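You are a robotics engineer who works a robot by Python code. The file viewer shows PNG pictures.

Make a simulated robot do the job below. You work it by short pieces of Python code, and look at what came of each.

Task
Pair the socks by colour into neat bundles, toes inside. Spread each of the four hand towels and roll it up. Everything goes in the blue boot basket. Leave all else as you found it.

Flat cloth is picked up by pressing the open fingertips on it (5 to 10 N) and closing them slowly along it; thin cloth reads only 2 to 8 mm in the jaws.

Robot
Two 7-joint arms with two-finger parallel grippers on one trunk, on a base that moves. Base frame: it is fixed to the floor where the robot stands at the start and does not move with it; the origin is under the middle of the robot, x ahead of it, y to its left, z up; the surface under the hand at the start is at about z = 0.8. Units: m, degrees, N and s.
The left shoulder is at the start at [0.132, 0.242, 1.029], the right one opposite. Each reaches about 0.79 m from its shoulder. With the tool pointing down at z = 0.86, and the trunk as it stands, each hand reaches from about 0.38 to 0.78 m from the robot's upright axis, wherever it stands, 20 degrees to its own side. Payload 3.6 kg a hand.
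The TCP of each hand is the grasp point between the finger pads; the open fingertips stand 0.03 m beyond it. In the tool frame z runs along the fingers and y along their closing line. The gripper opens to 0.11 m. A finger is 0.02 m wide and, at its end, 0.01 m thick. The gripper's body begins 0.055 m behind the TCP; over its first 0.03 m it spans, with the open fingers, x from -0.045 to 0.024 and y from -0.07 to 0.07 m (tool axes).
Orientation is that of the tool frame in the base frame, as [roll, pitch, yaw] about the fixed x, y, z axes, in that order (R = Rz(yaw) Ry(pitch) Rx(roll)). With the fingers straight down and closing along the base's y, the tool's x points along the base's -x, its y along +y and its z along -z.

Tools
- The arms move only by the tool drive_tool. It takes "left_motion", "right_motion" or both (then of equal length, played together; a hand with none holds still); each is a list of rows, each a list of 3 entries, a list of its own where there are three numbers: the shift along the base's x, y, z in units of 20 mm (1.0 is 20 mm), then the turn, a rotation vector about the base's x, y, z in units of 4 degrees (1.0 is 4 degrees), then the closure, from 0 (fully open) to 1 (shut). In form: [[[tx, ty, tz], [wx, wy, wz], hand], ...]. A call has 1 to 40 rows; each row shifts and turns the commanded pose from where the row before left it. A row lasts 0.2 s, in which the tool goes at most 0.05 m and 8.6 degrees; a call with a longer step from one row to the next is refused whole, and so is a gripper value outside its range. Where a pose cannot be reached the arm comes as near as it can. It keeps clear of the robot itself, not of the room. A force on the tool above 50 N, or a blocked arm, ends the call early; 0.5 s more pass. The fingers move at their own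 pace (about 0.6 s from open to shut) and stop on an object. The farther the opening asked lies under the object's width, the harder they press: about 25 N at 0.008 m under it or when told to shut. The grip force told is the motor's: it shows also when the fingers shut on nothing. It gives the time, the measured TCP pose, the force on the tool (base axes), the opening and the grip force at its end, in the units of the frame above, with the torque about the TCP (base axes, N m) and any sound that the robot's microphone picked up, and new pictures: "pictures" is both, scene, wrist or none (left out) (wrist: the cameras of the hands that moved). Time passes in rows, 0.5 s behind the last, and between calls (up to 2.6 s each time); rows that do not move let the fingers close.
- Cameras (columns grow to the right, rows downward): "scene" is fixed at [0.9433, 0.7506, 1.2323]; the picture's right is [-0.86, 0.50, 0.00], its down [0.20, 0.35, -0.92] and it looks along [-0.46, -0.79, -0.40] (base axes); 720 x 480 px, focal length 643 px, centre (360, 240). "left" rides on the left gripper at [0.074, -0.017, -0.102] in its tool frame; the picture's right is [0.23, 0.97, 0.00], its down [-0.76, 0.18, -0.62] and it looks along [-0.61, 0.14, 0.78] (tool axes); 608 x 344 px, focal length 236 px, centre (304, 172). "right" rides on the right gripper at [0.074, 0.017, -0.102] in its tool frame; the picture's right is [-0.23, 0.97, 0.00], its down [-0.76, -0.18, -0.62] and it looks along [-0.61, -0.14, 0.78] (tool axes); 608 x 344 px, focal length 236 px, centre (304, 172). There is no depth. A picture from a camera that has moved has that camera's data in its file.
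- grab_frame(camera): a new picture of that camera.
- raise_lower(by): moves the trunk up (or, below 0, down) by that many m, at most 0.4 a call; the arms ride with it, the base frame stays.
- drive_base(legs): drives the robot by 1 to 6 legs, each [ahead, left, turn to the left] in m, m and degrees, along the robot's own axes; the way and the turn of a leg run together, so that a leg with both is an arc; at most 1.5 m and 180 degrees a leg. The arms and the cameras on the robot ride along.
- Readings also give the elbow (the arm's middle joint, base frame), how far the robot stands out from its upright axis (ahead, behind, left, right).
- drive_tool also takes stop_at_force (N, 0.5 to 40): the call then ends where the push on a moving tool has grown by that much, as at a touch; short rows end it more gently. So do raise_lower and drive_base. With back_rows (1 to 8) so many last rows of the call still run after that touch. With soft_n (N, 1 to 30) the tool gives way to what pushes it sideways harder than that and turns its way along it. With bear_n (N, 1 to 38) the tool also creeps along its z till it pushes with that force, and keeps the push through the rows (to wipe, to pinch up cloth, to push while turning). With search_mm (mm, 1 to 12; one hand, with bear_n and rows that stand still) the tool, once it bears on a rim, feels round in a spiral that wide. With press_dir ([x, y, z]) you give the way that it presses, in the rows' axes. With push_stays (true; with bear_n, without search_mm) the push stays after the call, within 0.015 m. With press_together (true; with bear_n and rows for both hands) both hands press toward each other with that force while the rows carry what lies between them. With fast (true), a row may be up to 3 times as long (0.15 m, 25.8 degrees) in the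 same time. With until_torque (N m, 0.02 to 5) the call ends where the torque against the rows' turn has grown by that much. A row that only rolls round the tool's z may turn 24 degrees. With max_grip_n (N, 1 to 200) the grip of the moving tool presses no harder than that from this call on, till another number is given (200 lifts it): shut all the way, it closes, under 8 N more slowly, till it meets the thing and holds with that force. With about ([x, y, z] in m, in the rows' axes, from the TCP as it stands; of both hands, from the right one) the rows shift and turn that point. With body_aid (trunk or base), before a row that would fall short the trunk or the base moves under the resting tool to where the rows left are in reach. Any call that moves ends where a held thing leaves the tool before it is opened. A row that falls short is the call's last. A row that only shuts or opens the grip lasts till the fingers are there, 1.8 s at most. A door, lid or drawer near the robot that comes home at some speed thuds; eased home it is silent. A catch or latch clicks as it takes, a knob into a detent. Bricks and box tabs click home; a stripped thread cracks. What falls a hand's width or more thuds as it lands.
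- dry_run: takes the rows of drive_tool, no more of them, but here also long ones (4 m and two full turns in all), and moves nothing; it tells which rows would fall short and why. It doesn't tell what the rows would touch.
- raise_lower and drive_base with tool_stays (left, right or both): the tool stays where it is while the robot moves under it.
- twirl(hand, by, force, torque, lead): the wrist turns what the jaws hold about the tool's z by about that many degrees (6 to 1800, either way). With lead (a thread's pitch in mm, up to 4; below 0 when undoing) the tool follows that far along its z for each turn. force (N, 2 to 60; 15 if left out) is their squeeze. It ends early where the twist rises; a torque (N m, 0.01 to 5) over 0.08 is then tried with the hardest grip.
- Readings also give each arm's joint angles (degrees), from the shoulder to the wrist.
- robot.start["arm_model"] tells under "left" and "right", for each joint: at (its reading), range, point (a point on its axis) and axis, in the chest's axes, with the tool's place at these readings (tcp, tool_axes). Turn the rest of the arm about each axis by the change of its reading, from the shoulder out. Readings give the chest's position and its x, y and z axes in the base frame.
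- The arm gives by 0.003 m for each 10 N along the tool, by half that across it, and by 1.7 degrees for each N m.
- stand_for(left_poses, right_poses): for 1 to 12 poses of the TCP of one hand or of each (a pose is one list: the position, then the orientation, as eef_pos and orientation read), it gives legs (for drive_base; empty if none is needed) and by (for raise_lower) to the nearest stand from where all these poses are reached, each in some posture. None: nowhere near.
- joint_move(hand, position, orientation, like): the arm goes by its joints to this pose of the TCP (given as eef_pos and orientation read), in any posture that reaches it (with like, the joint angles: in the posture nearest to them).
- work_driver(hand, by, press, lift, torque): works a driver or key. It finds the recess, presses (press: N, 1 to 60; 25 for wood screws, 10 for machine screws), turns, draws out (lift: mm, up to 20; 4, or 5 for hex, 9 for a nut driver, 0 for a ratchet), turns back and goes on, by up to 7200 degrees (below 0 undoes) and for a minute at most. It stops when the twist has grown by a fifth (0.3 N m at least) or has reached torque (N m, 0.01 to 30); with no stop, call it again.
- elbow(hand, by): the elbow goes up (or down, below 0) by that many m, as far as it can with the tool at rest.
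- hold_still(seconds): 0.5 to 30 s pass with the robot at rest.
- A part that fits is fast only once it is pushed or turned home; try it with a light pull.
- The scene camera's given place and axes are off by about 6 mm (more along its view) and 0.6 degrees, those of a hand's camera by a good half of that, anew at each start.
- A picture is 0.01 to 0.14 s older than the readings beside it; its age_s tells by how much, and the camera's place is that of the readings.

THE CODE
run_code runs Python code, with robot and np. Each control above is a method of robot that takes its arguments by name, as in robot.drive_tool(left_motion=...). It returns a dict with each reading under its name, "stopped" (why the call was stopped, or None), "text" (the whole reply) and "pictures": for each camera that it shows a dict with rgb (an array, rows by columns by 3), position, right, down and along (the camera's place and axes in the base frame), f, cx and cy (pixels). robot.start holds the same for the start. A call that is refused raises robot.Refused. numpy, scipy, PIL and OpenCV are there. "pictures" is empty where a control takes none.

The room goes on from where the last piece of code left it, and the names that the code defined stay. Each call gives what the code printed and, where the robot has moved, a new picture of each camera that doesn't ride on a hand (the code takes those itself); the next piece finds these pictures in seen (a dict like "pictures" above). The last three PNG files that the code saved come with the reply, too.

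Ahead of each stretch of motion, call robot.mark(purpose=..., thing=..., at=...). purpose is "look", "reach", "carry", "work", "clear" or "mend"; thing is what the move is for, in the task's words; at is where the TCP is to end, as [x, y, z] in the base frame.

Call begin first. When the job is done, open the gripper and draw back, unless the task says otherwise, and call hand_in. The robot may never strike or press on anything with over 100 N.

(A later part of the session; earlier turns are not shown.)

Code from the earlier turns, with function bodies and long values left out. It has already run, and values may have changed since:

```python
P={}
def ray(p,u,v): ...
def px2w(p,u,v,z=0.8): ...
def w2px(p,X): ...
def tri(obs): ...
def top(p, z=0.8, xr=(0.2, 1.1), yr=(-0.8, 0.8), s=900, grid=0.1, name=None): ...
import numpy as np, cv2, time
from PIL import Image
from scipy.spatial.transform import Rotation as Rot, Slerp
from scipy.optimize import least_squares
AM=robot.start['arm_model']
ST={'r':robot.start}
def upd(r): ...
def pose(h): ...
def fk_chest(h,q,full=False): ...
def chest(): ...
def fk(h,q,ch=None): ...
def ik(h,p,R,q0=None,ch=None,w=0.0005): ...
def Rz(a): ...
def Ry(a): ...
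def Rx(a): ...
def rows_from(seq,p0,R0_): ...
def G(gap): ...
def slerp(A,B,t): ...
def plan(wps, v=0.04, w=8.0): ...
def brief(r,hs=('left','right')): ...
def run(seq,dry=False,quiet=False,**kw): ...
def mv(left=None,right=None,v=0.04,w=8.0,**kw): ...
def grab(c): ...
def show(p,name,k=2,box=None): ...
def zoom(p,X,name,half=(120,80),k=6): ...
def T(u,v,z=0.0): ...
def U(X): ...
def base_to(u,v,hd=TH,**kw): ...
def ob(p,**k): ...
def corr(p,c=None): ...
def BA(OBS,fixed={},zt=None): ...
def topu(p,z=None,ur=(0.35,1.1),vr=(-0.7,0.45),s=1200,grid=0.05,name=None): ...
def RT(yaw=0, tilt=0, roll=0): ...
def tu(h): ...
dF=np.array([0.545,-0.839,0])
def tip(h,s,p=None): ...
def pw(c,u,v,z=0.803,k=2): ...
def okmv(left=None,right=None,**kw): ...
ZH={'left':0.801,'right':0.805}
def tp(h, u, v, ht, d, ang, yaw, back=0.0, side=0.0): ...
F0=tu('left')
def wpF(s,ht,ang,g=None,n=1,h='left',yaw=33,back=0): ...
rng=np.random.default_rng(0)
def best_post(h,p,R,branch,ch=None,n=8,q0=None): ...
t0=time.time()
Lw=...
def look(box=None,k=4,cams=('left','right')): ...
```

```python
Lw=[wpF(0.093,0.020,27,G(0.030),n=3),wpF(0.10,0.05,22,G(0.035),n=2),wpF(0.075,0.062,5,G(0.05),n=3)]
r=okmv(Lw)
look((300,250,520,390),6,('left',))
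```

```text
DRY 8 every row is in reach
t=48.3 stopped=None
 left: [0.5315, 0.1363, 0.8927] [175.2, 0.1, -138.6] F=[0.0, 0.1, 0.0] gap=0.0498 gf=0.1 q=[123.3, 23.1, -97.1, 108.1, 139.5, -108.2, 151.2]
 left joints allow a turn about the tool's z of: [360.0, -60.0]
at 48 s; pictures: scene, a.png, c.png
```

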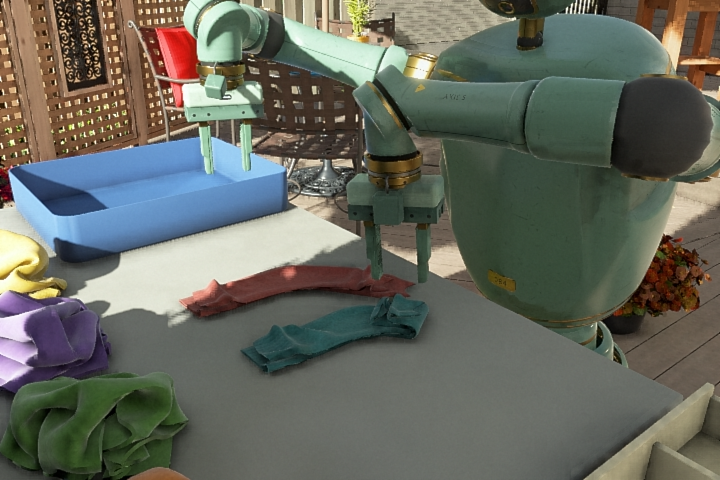

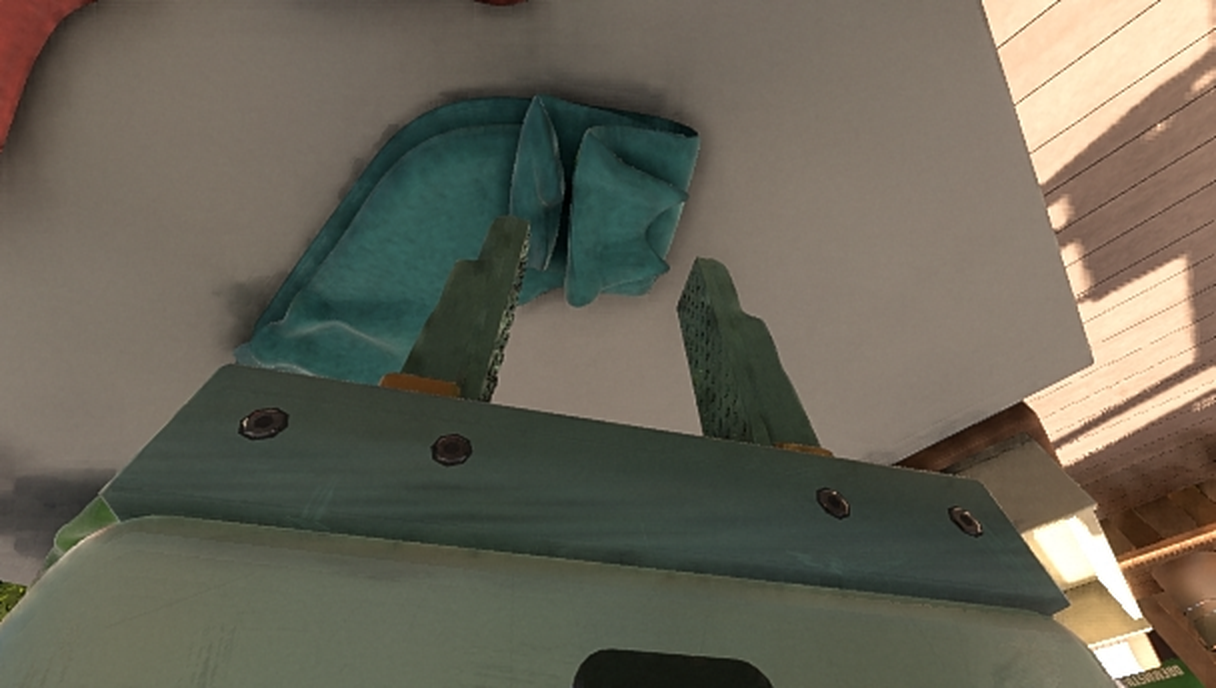

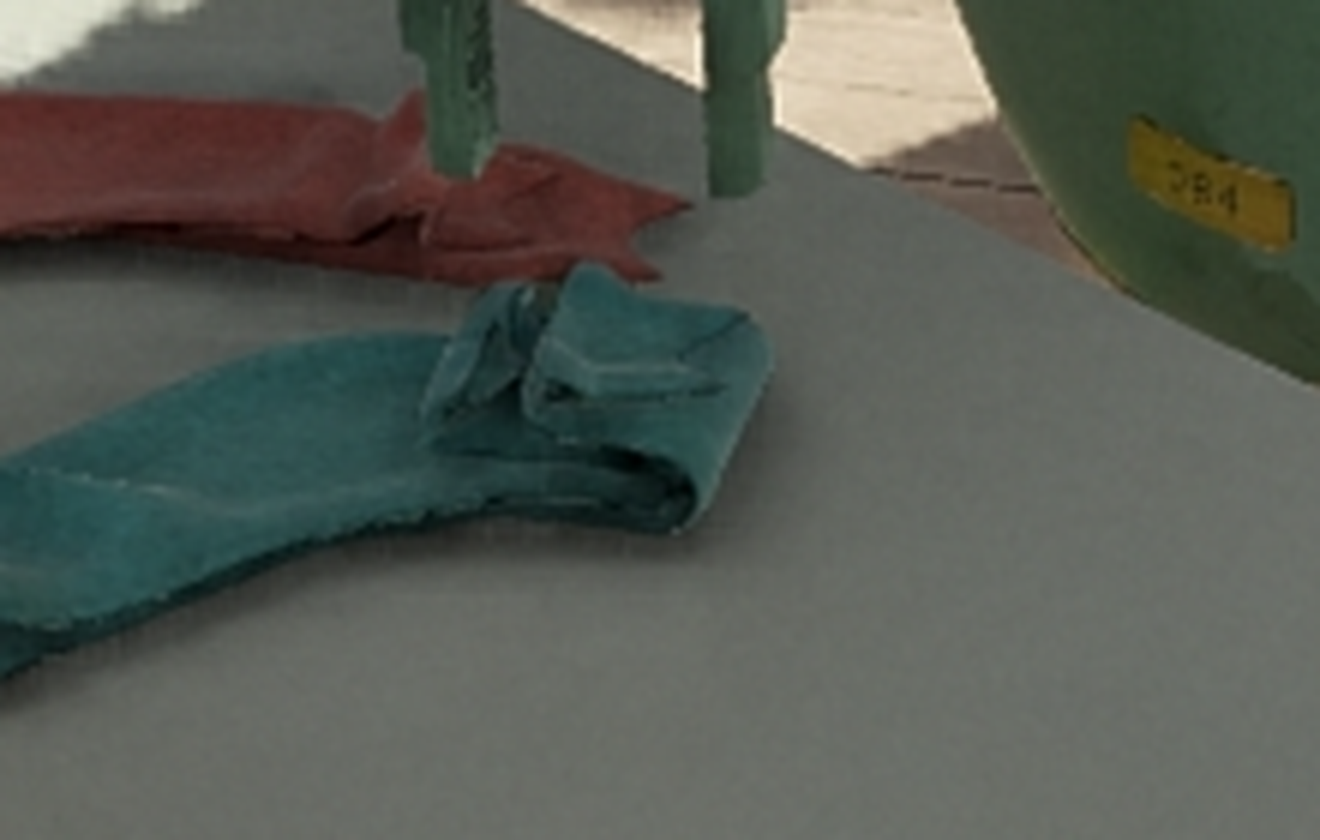

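```python
def t3(*obs):
    X,res=tri([(corr(P[c]),u,v) for c,u,v in obs]); return U(X).round(4),round(res[0],4)
def sc(u,v,box=(300,250),k=6): return ('scene',box[0]+u/k,box[1]+v/k)
a=t3(('left',698/2,133/2),sc(773,350)); b=t3(('left',650/2,292/2),sc(697,505)); c=t3(('left',537/2,96/2),sc(500,285)); d=t3(('left',592/2,129/2),sc(583,265))
for x in (a,b,c,d): print(x,'s',round((x[0]-F0)[:2]@dF[:2],4),'n',round((x[0]-F0)[:2]@[0.839,0.545],4))
A=topu(P['left'],z=0.815,ur=(0.46,0.78),vr=(-0.06,0.18),s=2500,grid=0.02); B=topu(P['scene'],z=0.808,ur=(0.46,0.78),vr=(-0.06,0.18),s=2500,grid=0.02)
Image.fromarray(np.hstack([A,B])).save('a.png')
```

```text
(array([0.4966, 0.0731, 0.8052]), np.float64(0.0019)) s 0.0361 n -0.0319
(array([0.557 , 0.1122, 0.8072]), np.float64(0.0016)) s 0.0362 n 0.0401
(array([0.5297, 0.0192, 0.8107]), np.float64(0.0008)) s 0.0993 n -0.0335
(array([0.5224, 0.0383, 0.8213]), np.float64(0.0013)) s 0.0793 n -0.0293
at 48 s; pictures: a.png
```

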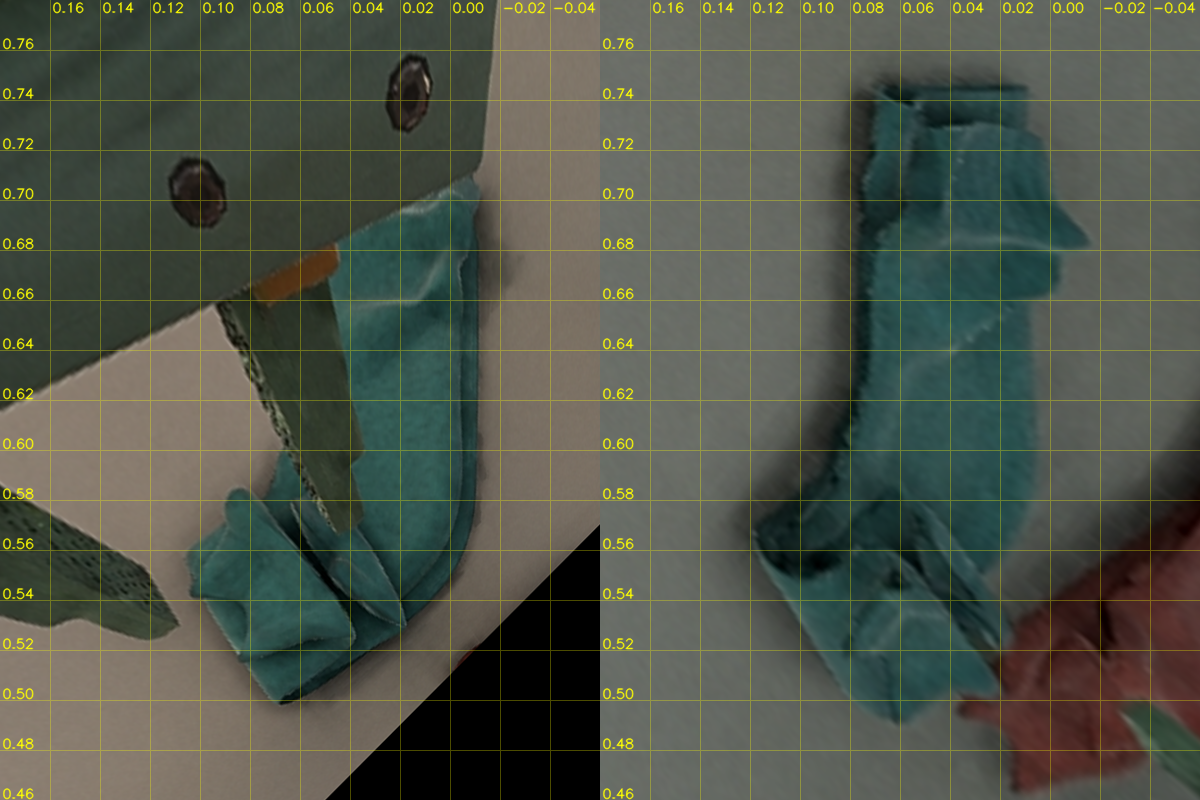

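```python
def wq(h,O,d,s,ht,ang,gap,yaw,n=1,g=None,which=-1):
    # which=-1: (s,ht) is the rear finger's inner tip corner; 0: middle; +1: the front finger's
    a=np.radians(ang); s=s-which*np.cos(a)*gap/2; ht=ht+which*np.sin(a)*gap/2
    q=np.array(O)[:2]+np.array(d)[:2]*s
    return (*tp(h,q[0],q[1],ht,d,ang,yaw),G(gap) if g is None else g,n)
O=F0[:2]+0.004*np.array([0.839,0.545])
robot.mark(purpose='work',thing='teal socks',at=list(wq('left',O,dF,0.05,0.008,-40,0.045,33)[0]))
Lw=[wq('left',O,dF,0.008,0.035,-25,0.045,33,3),wq('left',O,dF,0.018,0.0085,-40,0.045,33,3),wq('left',O,dF,0.052,0.0080,-40,0.045,33,4)]
r=okmv(Lw)
look((300,250,520,390),6,('left',))
```

```text
DRY 11 every row is in reach
t=50.8 stopped=None
 left: [0.5164, 0.1596, 0.8464] [-140.5, -0.3, -138.5] F=[-0.2, -0.6, -0.7] gap=0.0466 gf=0.0 q=[93.4, 54.2, -82.0, 137.9, 80.9, -68.6, 139.9]
 left joints allow a turn about the tool's z of: [350.0, -30.0]
at 51 s; pictures: scene, a.png, c.png
```

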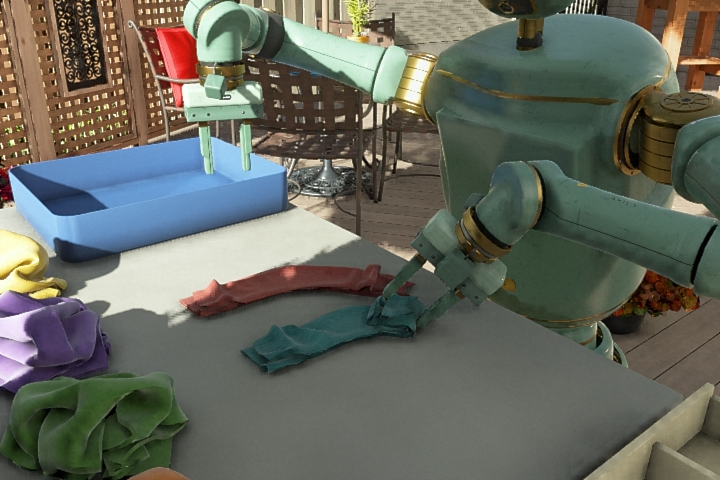

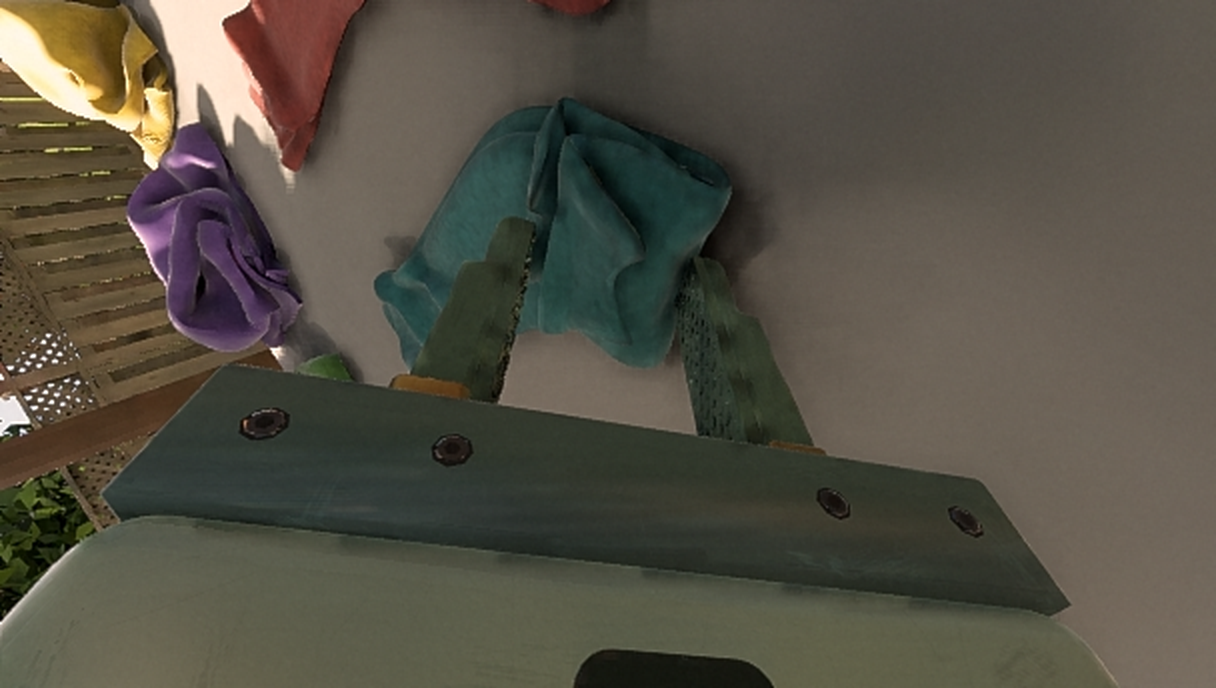

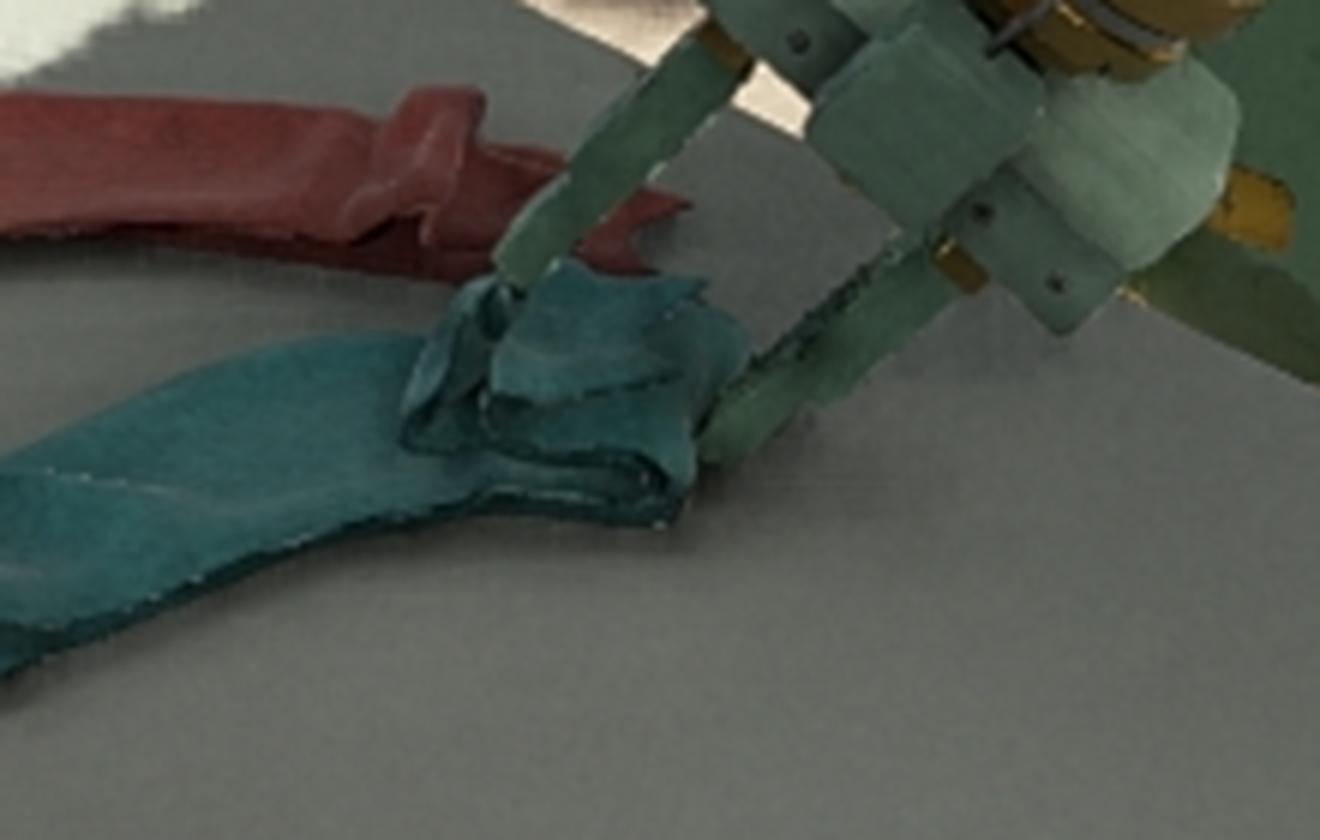

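```python
Lw=[wq('left',O,dF,0.053,0.004,-14,0.042,33,4),wq('left',O,dF,0.092,0.010,-8,0.034,33,2,which=1),wq('left',O,dF,0.090,0.010,-4,0.014,33,4,which=1),wq('left',O,dF,0.089,0.012,0,0.008,33,2,g=1.0,which=1)]
r=okmv(Lw)
look((300,250,520,390),6,('left',))
```

```text
DRY 12 every row is in reach
t=53.9 stopped=None
 left: [0.5388, 0.1342, 0.843] [-179.6, -0.1, -138.3] F=[0.1, 0.2, 0.5] gap=0.0084 gf=23.9 q=[115.0, 25.5, -96.6, 110.7, 125.5, -101.2, 149.5]
 left joints allow a turn about the tool's z of: [360.0, -70.0]
at 54 s; pictures: scene, a.png, c.png
```

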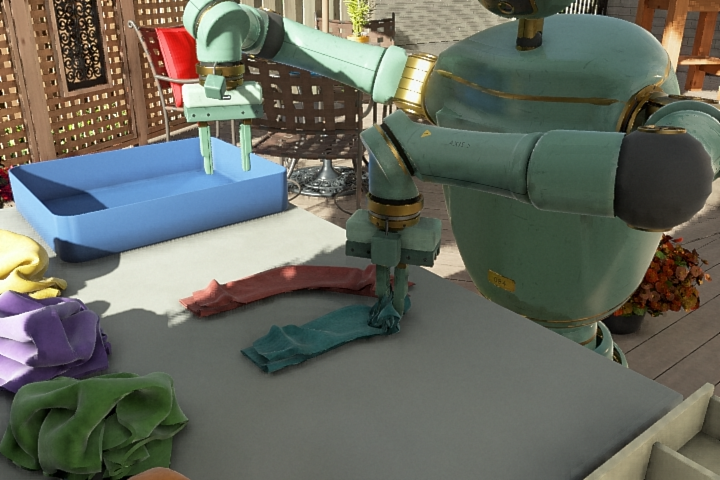

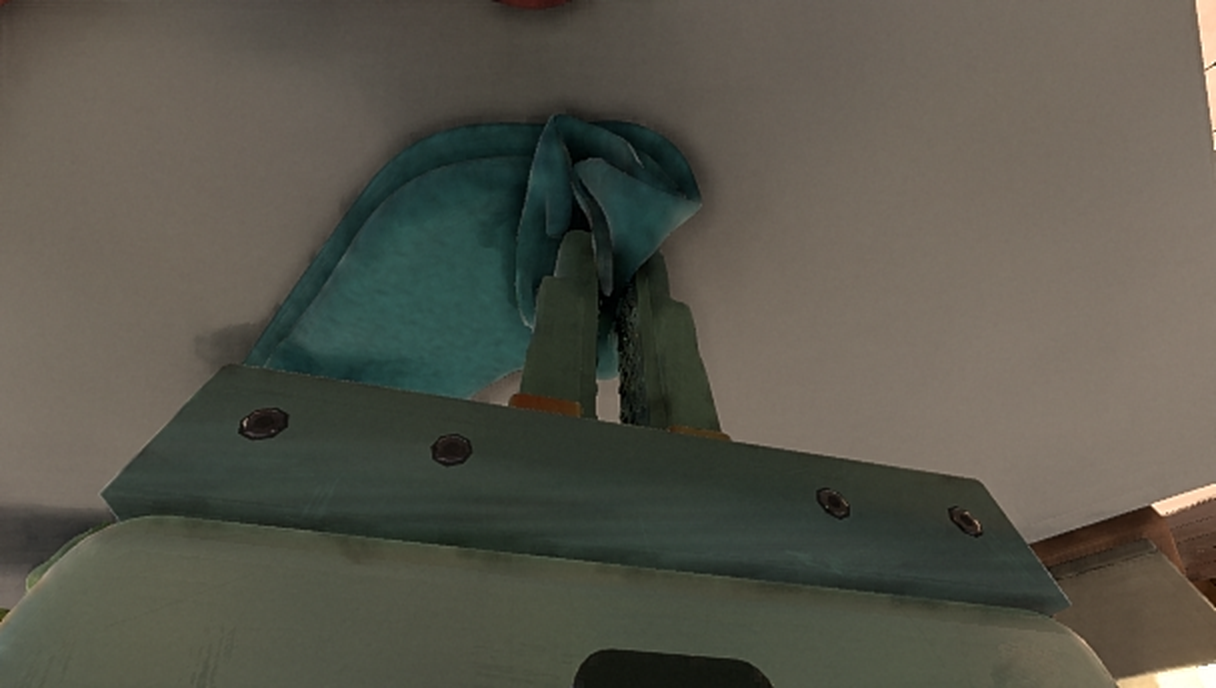

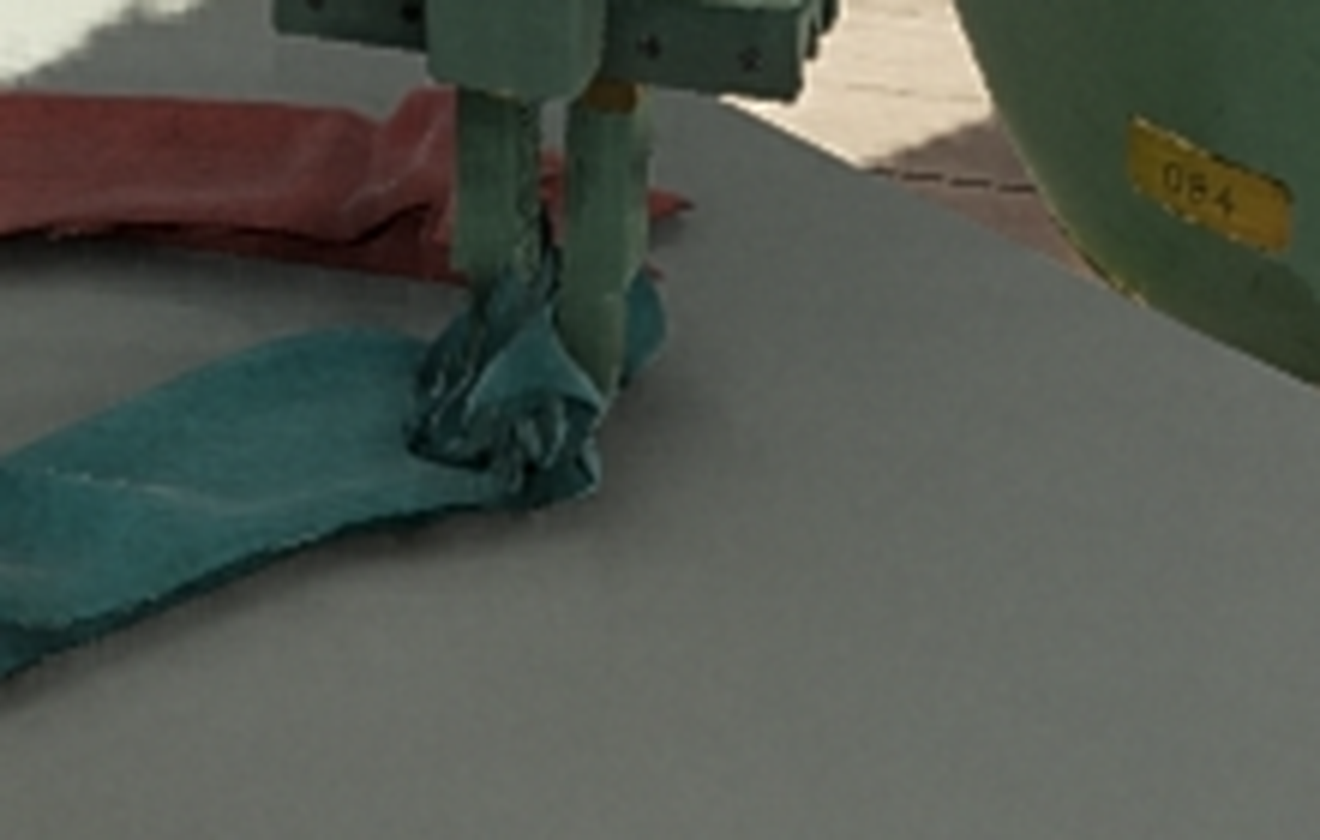

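```python
def dv(a): return np.array([np.cos(np.radians(a)),np.sin(np.radians(a)),0])
def wf(h,u,v,ht,da,ang,g=None,n=1,yo=90): return (*tp(h,u,v,ht,dv(da),ang,da+yo),g,n)
print(tu('left'))
Lw=[wf('left',0.556,0.048,0.028,-54,5,n=2),wf('left',0.570,0.039,0.046,-42,14,n=2),wf('left',0.592,0.035,0.048,-28,23,n=2),wf('left',0.610,0.034,0.036,-20,29,n=2),wf('left',0.616,0.034,0.022,-17,32,n=2)]
robot.mark(purpose='work',thing='teal socks',at=list(Lw[-1][0]))
r=okmv(Lw)
look((240,250,460,390),6,('left',))
```

```text
[0.55280958 0.05212146 0.843     ]
DRY 11 left hand would fall short: row 8, 9, 11 (row 8: joint 5, 7 at its end (1 is at the shoulder); short by 0.004 m and 2.0 degrees; another posture of the arm reaches the last pose; with body_aid the robot looks for a place from which the rows are in reach)
NOT RUN
at 54 s; pictures: scene, a.png, c.png
```

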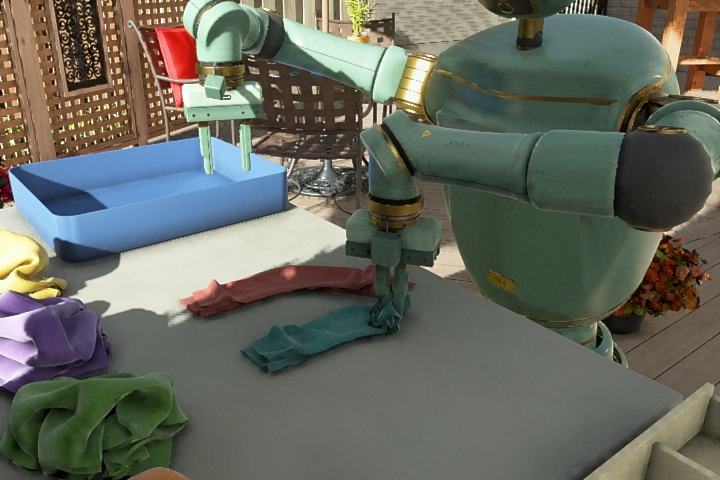

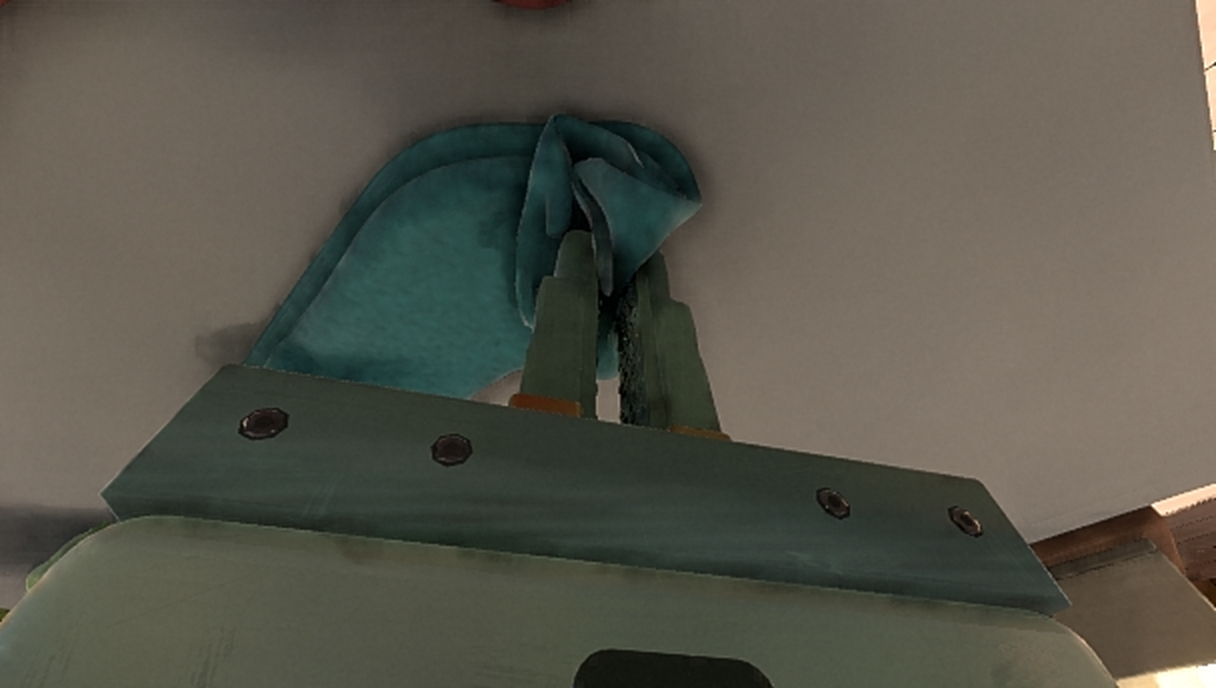

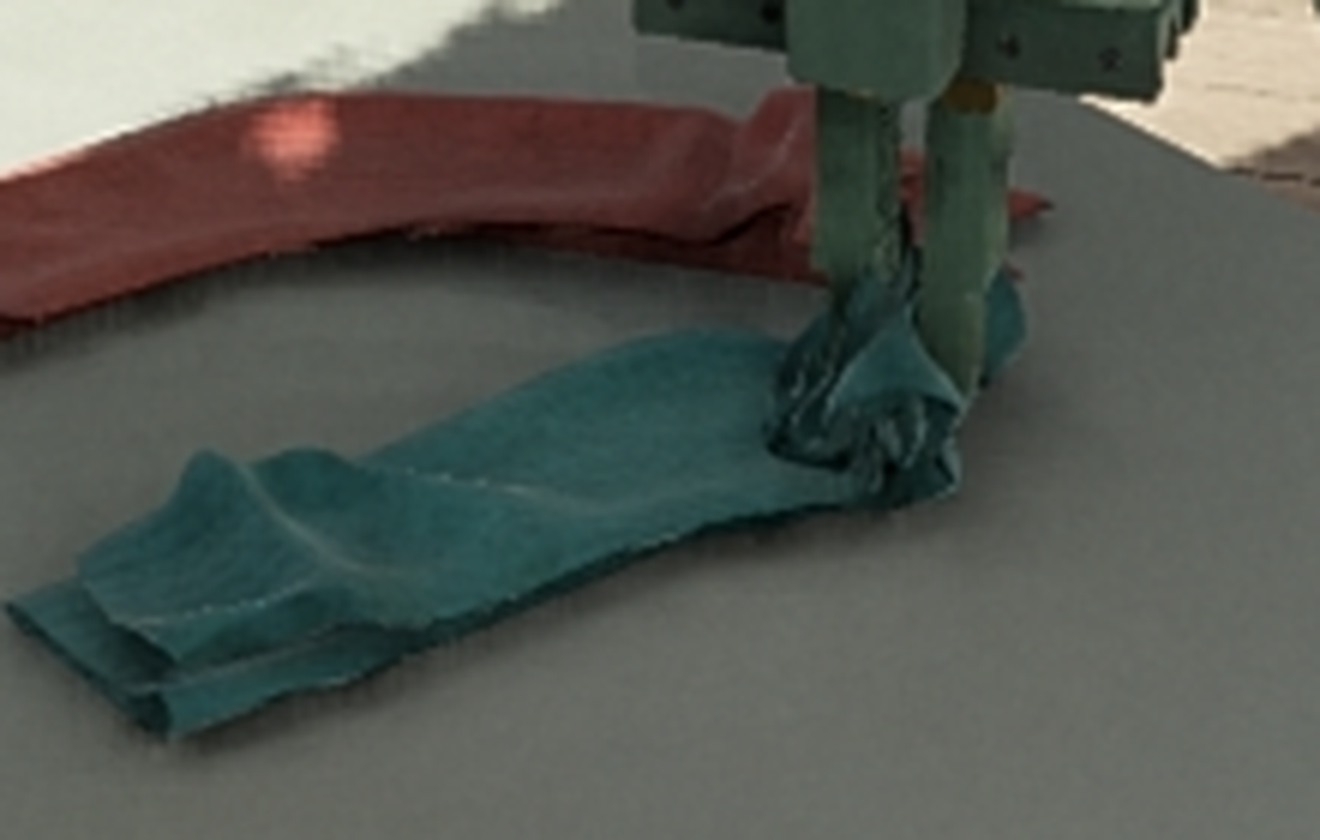

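```python
for da,an in ((-22,27),(-27,27),(-27,22),(-33,22)):
    Lw=[wf('left',0.556,0.048,0.028,-54,4,n=2),wf('left',0.570,0.039,0.044,-44,an*0.4,n=2),wf('left',0.592,0.035,0.046,da-8,an*0.7,n=2),wf('left',0.610,0.034,0.036,da-2,an*0.9,n=2),wf('left',0.616,0.034,0.022,da,an,n=2)]
    r=okmv(Lw)
    if r: break
print(da,an)
look((240,250,460,390),6,('left',))
```

```text
DRY 11 every row is in reach
t=56.6 stopped=None
 left: [0.6169, 0.1231, 0.8484] [153.5, -0.2, -103.9] F=[-0.2, 0.3, 0.9] gap=0.0084 gf=23.5 q=[113.3, 2.6, -101.9, 58.0, 163.9, -133.1, 172.0]
 left joints allow a turn about the tool's z of: [360.0, 0.0]
-22 27
at 57 s; pictures: scene, a.png, c.png
```

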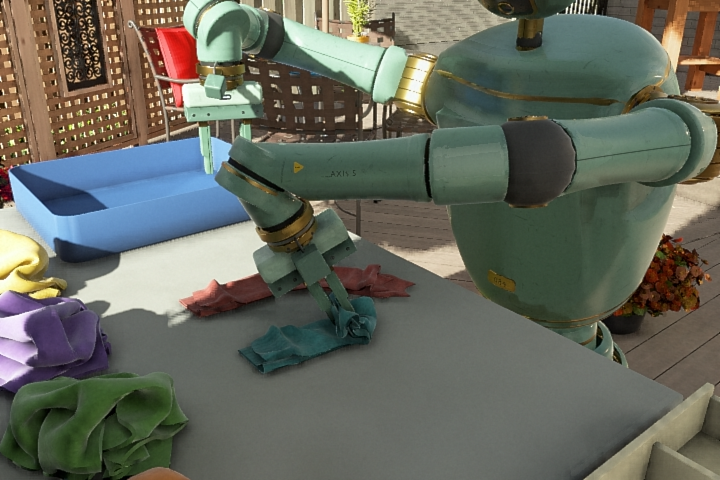

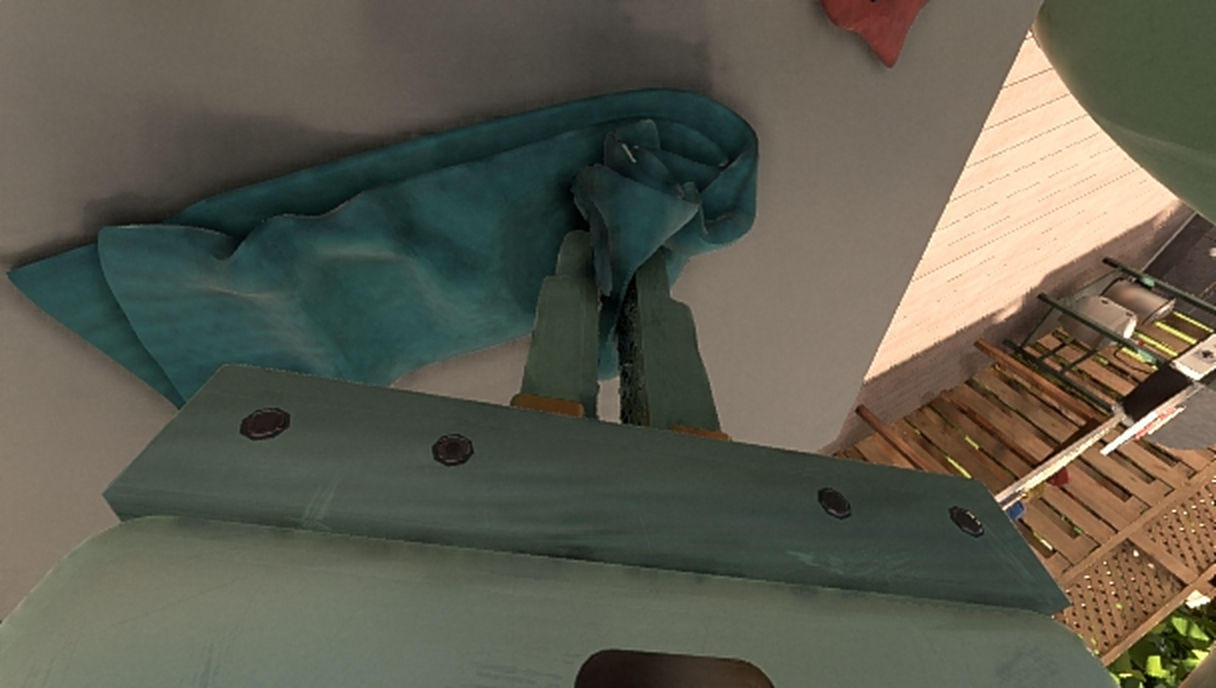

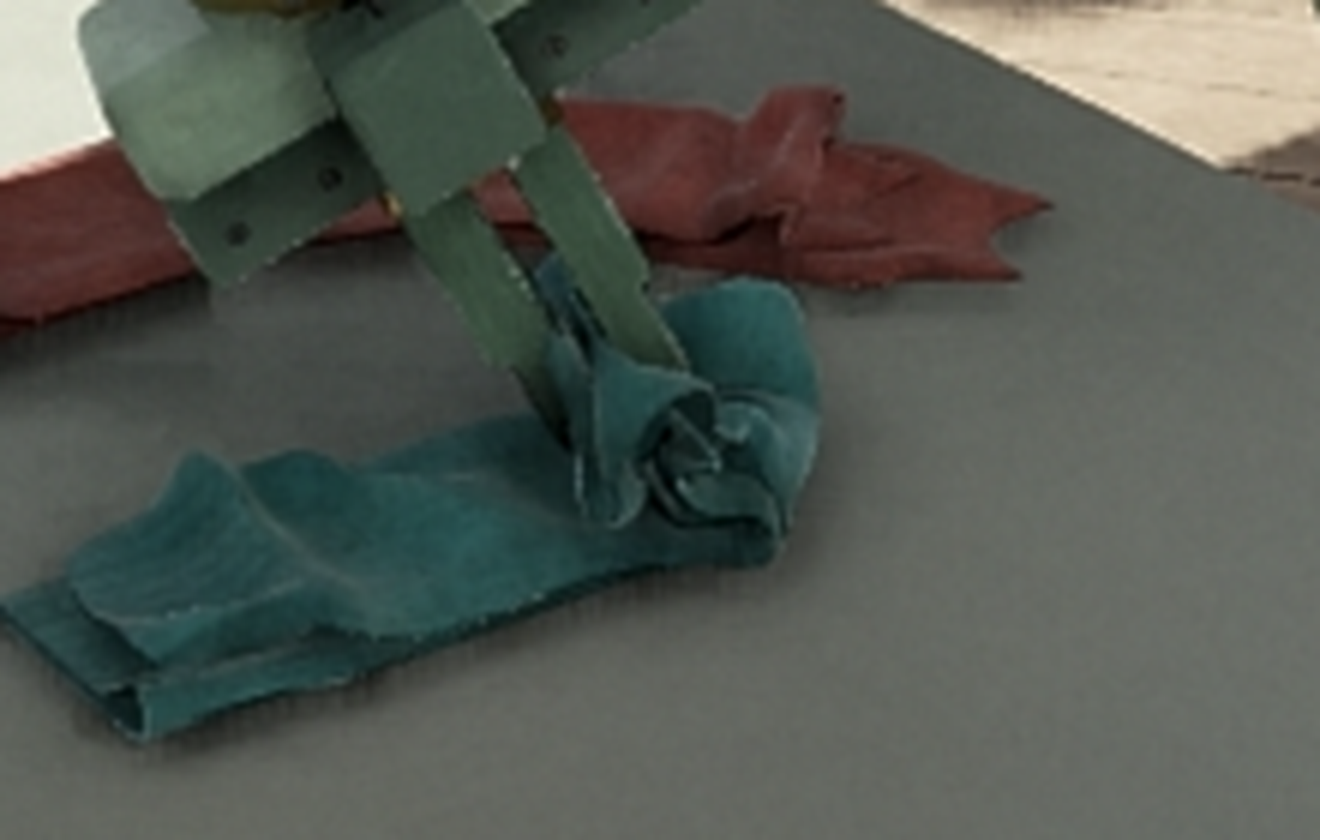

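```python
Lw=[wf('left',0.622,0.031,0.018,-22,26,n=1),wf('left',0.637,0.025,0.018,-22,22,G(0.030),n=3),wf('left',0.642,0.024,0.052,-22,15,G(0.035),n=2),wf('left',0.615,0.032,0.072,-20,0,G(0.05),n=3)]
r=okmv(Lw)
look((220,260,440,400),6,('left',))
```

```text
DRY 9 every row is in reach
t=58.9 stopped=None
 left: [0.6035, 0.1235, 0.9046] [179.5, 0.0, -101.0] F=[0.0, 0.2, 0.1] gap=0.0504 gf=0.0 q=[127.3, 17.3, -102.7, 91.3, 139.3, -100.3, 172.5]
 left joints allow a turn about the tool's z of: [360.0, -30.0]
at 59 s; pictures: scene, a.png, c.png
```

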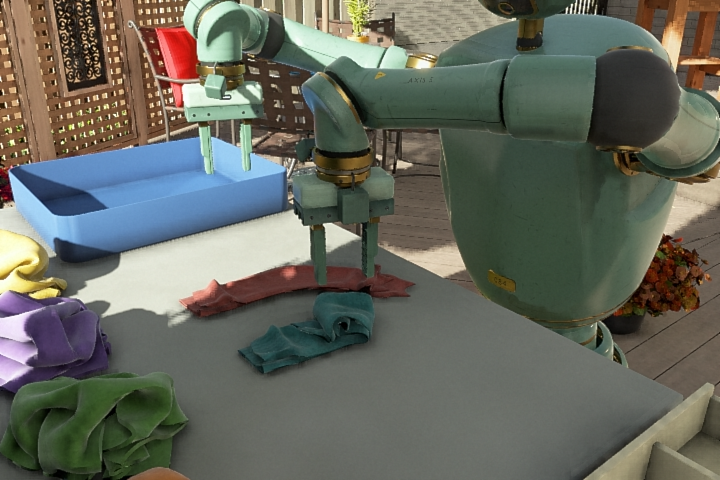

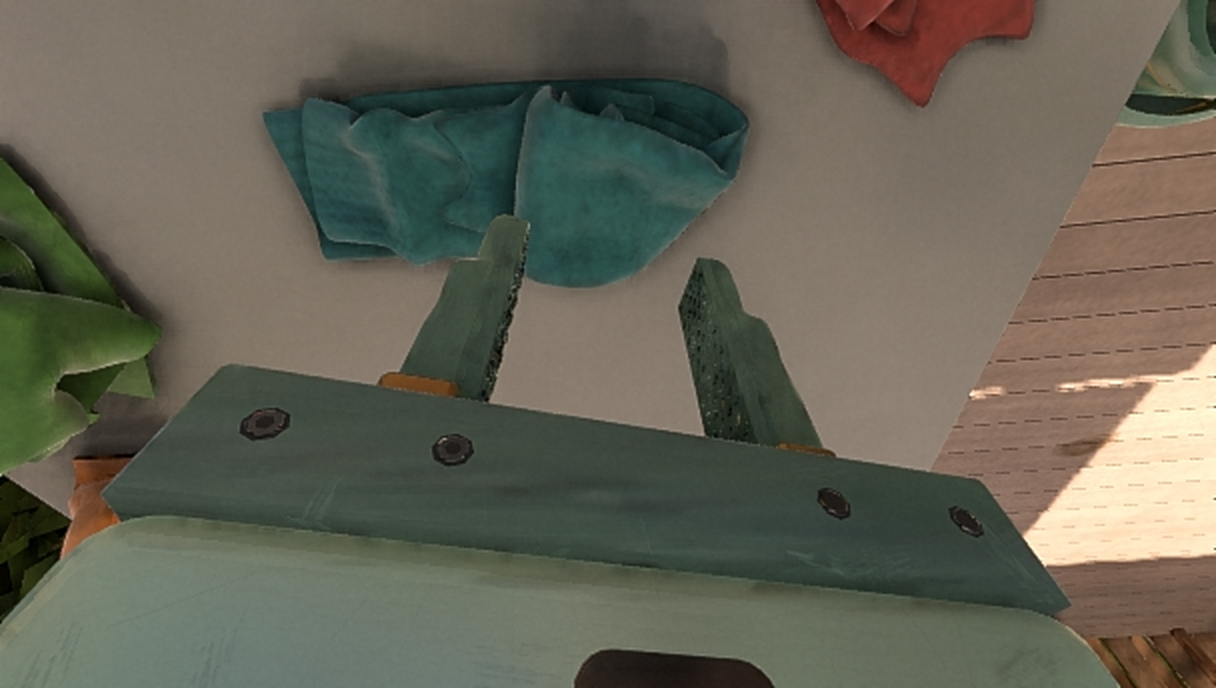

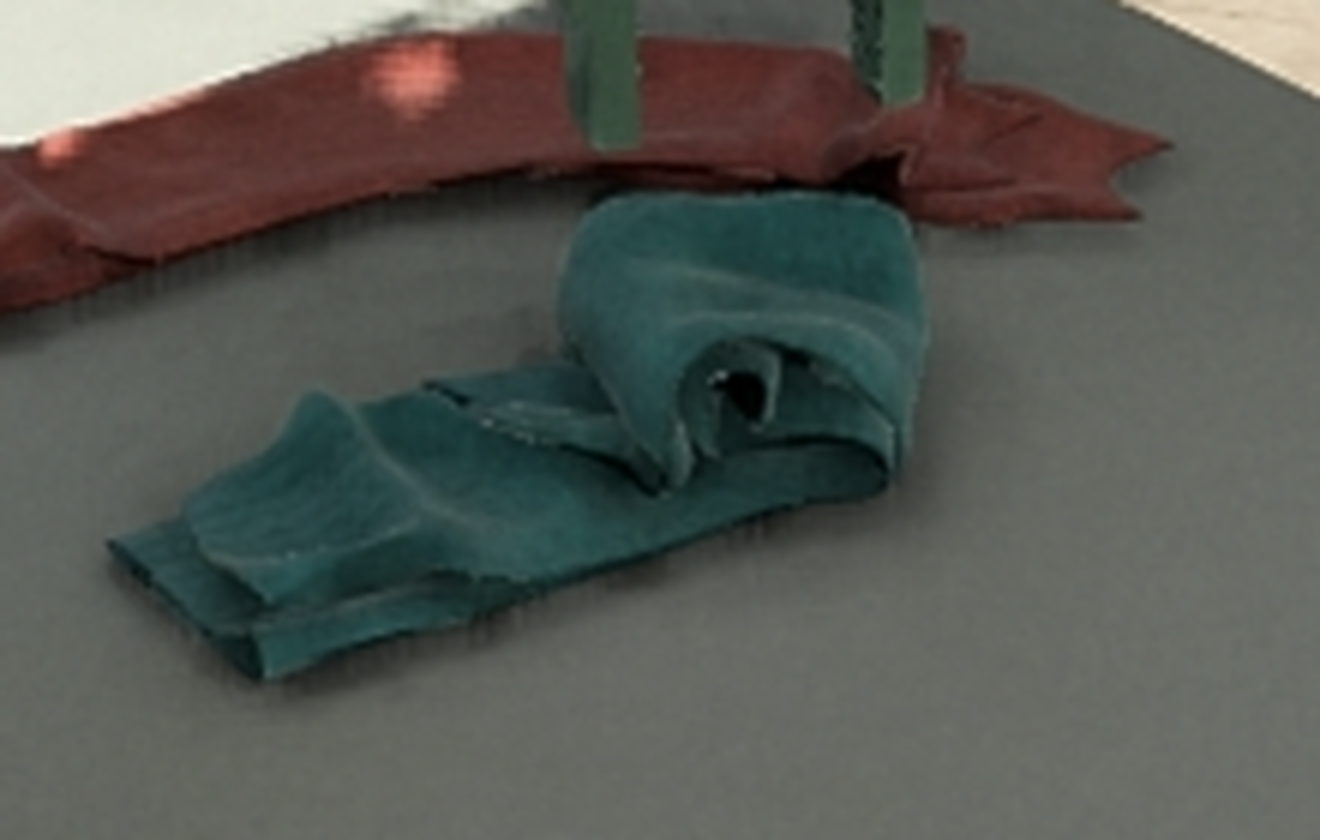

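```python
bx=(220,260)
print(t3(('left',748/2,125/2),sc(905,215,bx)))
print(t3(('left',546/2,87/2),sc(575,345,bx)))
print(t3(('left',263/2,113/2),sc(107,542,bx)), t3(('left',324/2,259/2),sc(262,680,bx)))
print(pw('scene',220*6+890,260*6+485,0.803,6),pw('scene',220*6+665,260*6+495,0.81,6))
for z in (0.83,0.84,0.85): print(z,pw('scene',220*6+750,260*6+315,z,6),pw('left',590,285,z))
A=topu(P['left'],z=0.82,ur=(0.50,0.78),vr=(-0.06,0.14),s=3000,grid=0.02); B=topu(P['scene'],z=0.805,ur=(0.50,0.78),vr=(-0.06,0.14),s=3000,grid=0.02)
Image.fromarray(np.hstack([A,B])).save('a.png')
```

```text
(array([0.5522, 0.0151, 0.8174]), np.float64(0.0038))
(array([ 0.6281, -0.0056,  0.8034]), np.float64(0.0027))
(array([ 0.7421, -0.0099,  0.7981]), np.float64(0.0029)) (array([0.746 , 0.0539, 0.8012]), np.float64(0.0046))
[0.6077738  0.08231703 0.803     ] [0.65280273 0.06527776 0.81      ]
0.83 [0.61613887 0.04620071 0.83      ] [0.62393823 0.0664111  0.83      ]
0.84 [0.62680522 0.06001982 0.84      ] [0.6230269  0.06051456 0.84      ]
0.85 [0.63747156 0.07383894 0.85      ] [0.62211557 0.05461801 0.85      ]
at 59 s; pictures: a.png
```

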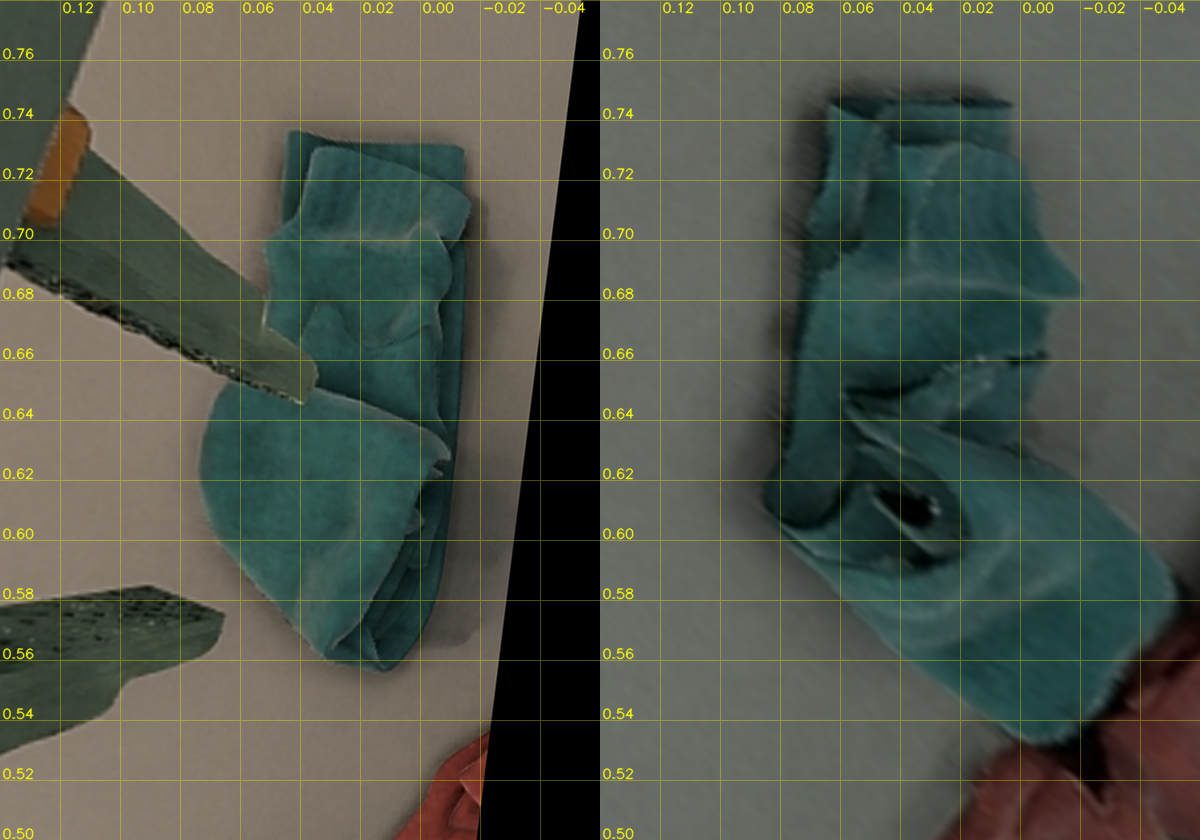

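```python
Lw=[wf('left',0.570,0.040,0.055,-22,-15,G(0.012),n=3),wf('left',0.572,0.039,0.026,-22,-20,None,n=3),wf('left',0.590,0.035,0.024,-22,-18,None,n=2),wf('left',0.635,0.030,0.027,-20,-12,None,n=4)]
robot.mark(purpose='work',thing='teal socks',at=list(Lw[-1][0]))
r=okmv(Lw)
look((220,260,440,400),6,('left',))
```

```text
DRY 12 every row is in reach
t=61.7 stopped=None
 left: [0.6172, 0.1262, 0.858] [-168.2, 0.2, -101.6] F=[-0.2, -0.1, -0.2] gap=0.0124 gf=0.1 q=[147.9, 5.8, -138.0, 100.3, 134.5, -49.3, 151.6]
 left joints allow a turn about the tool's z of: [360.0, -30.0]
at 62 s; pictures: scene, a.png, c.png
```

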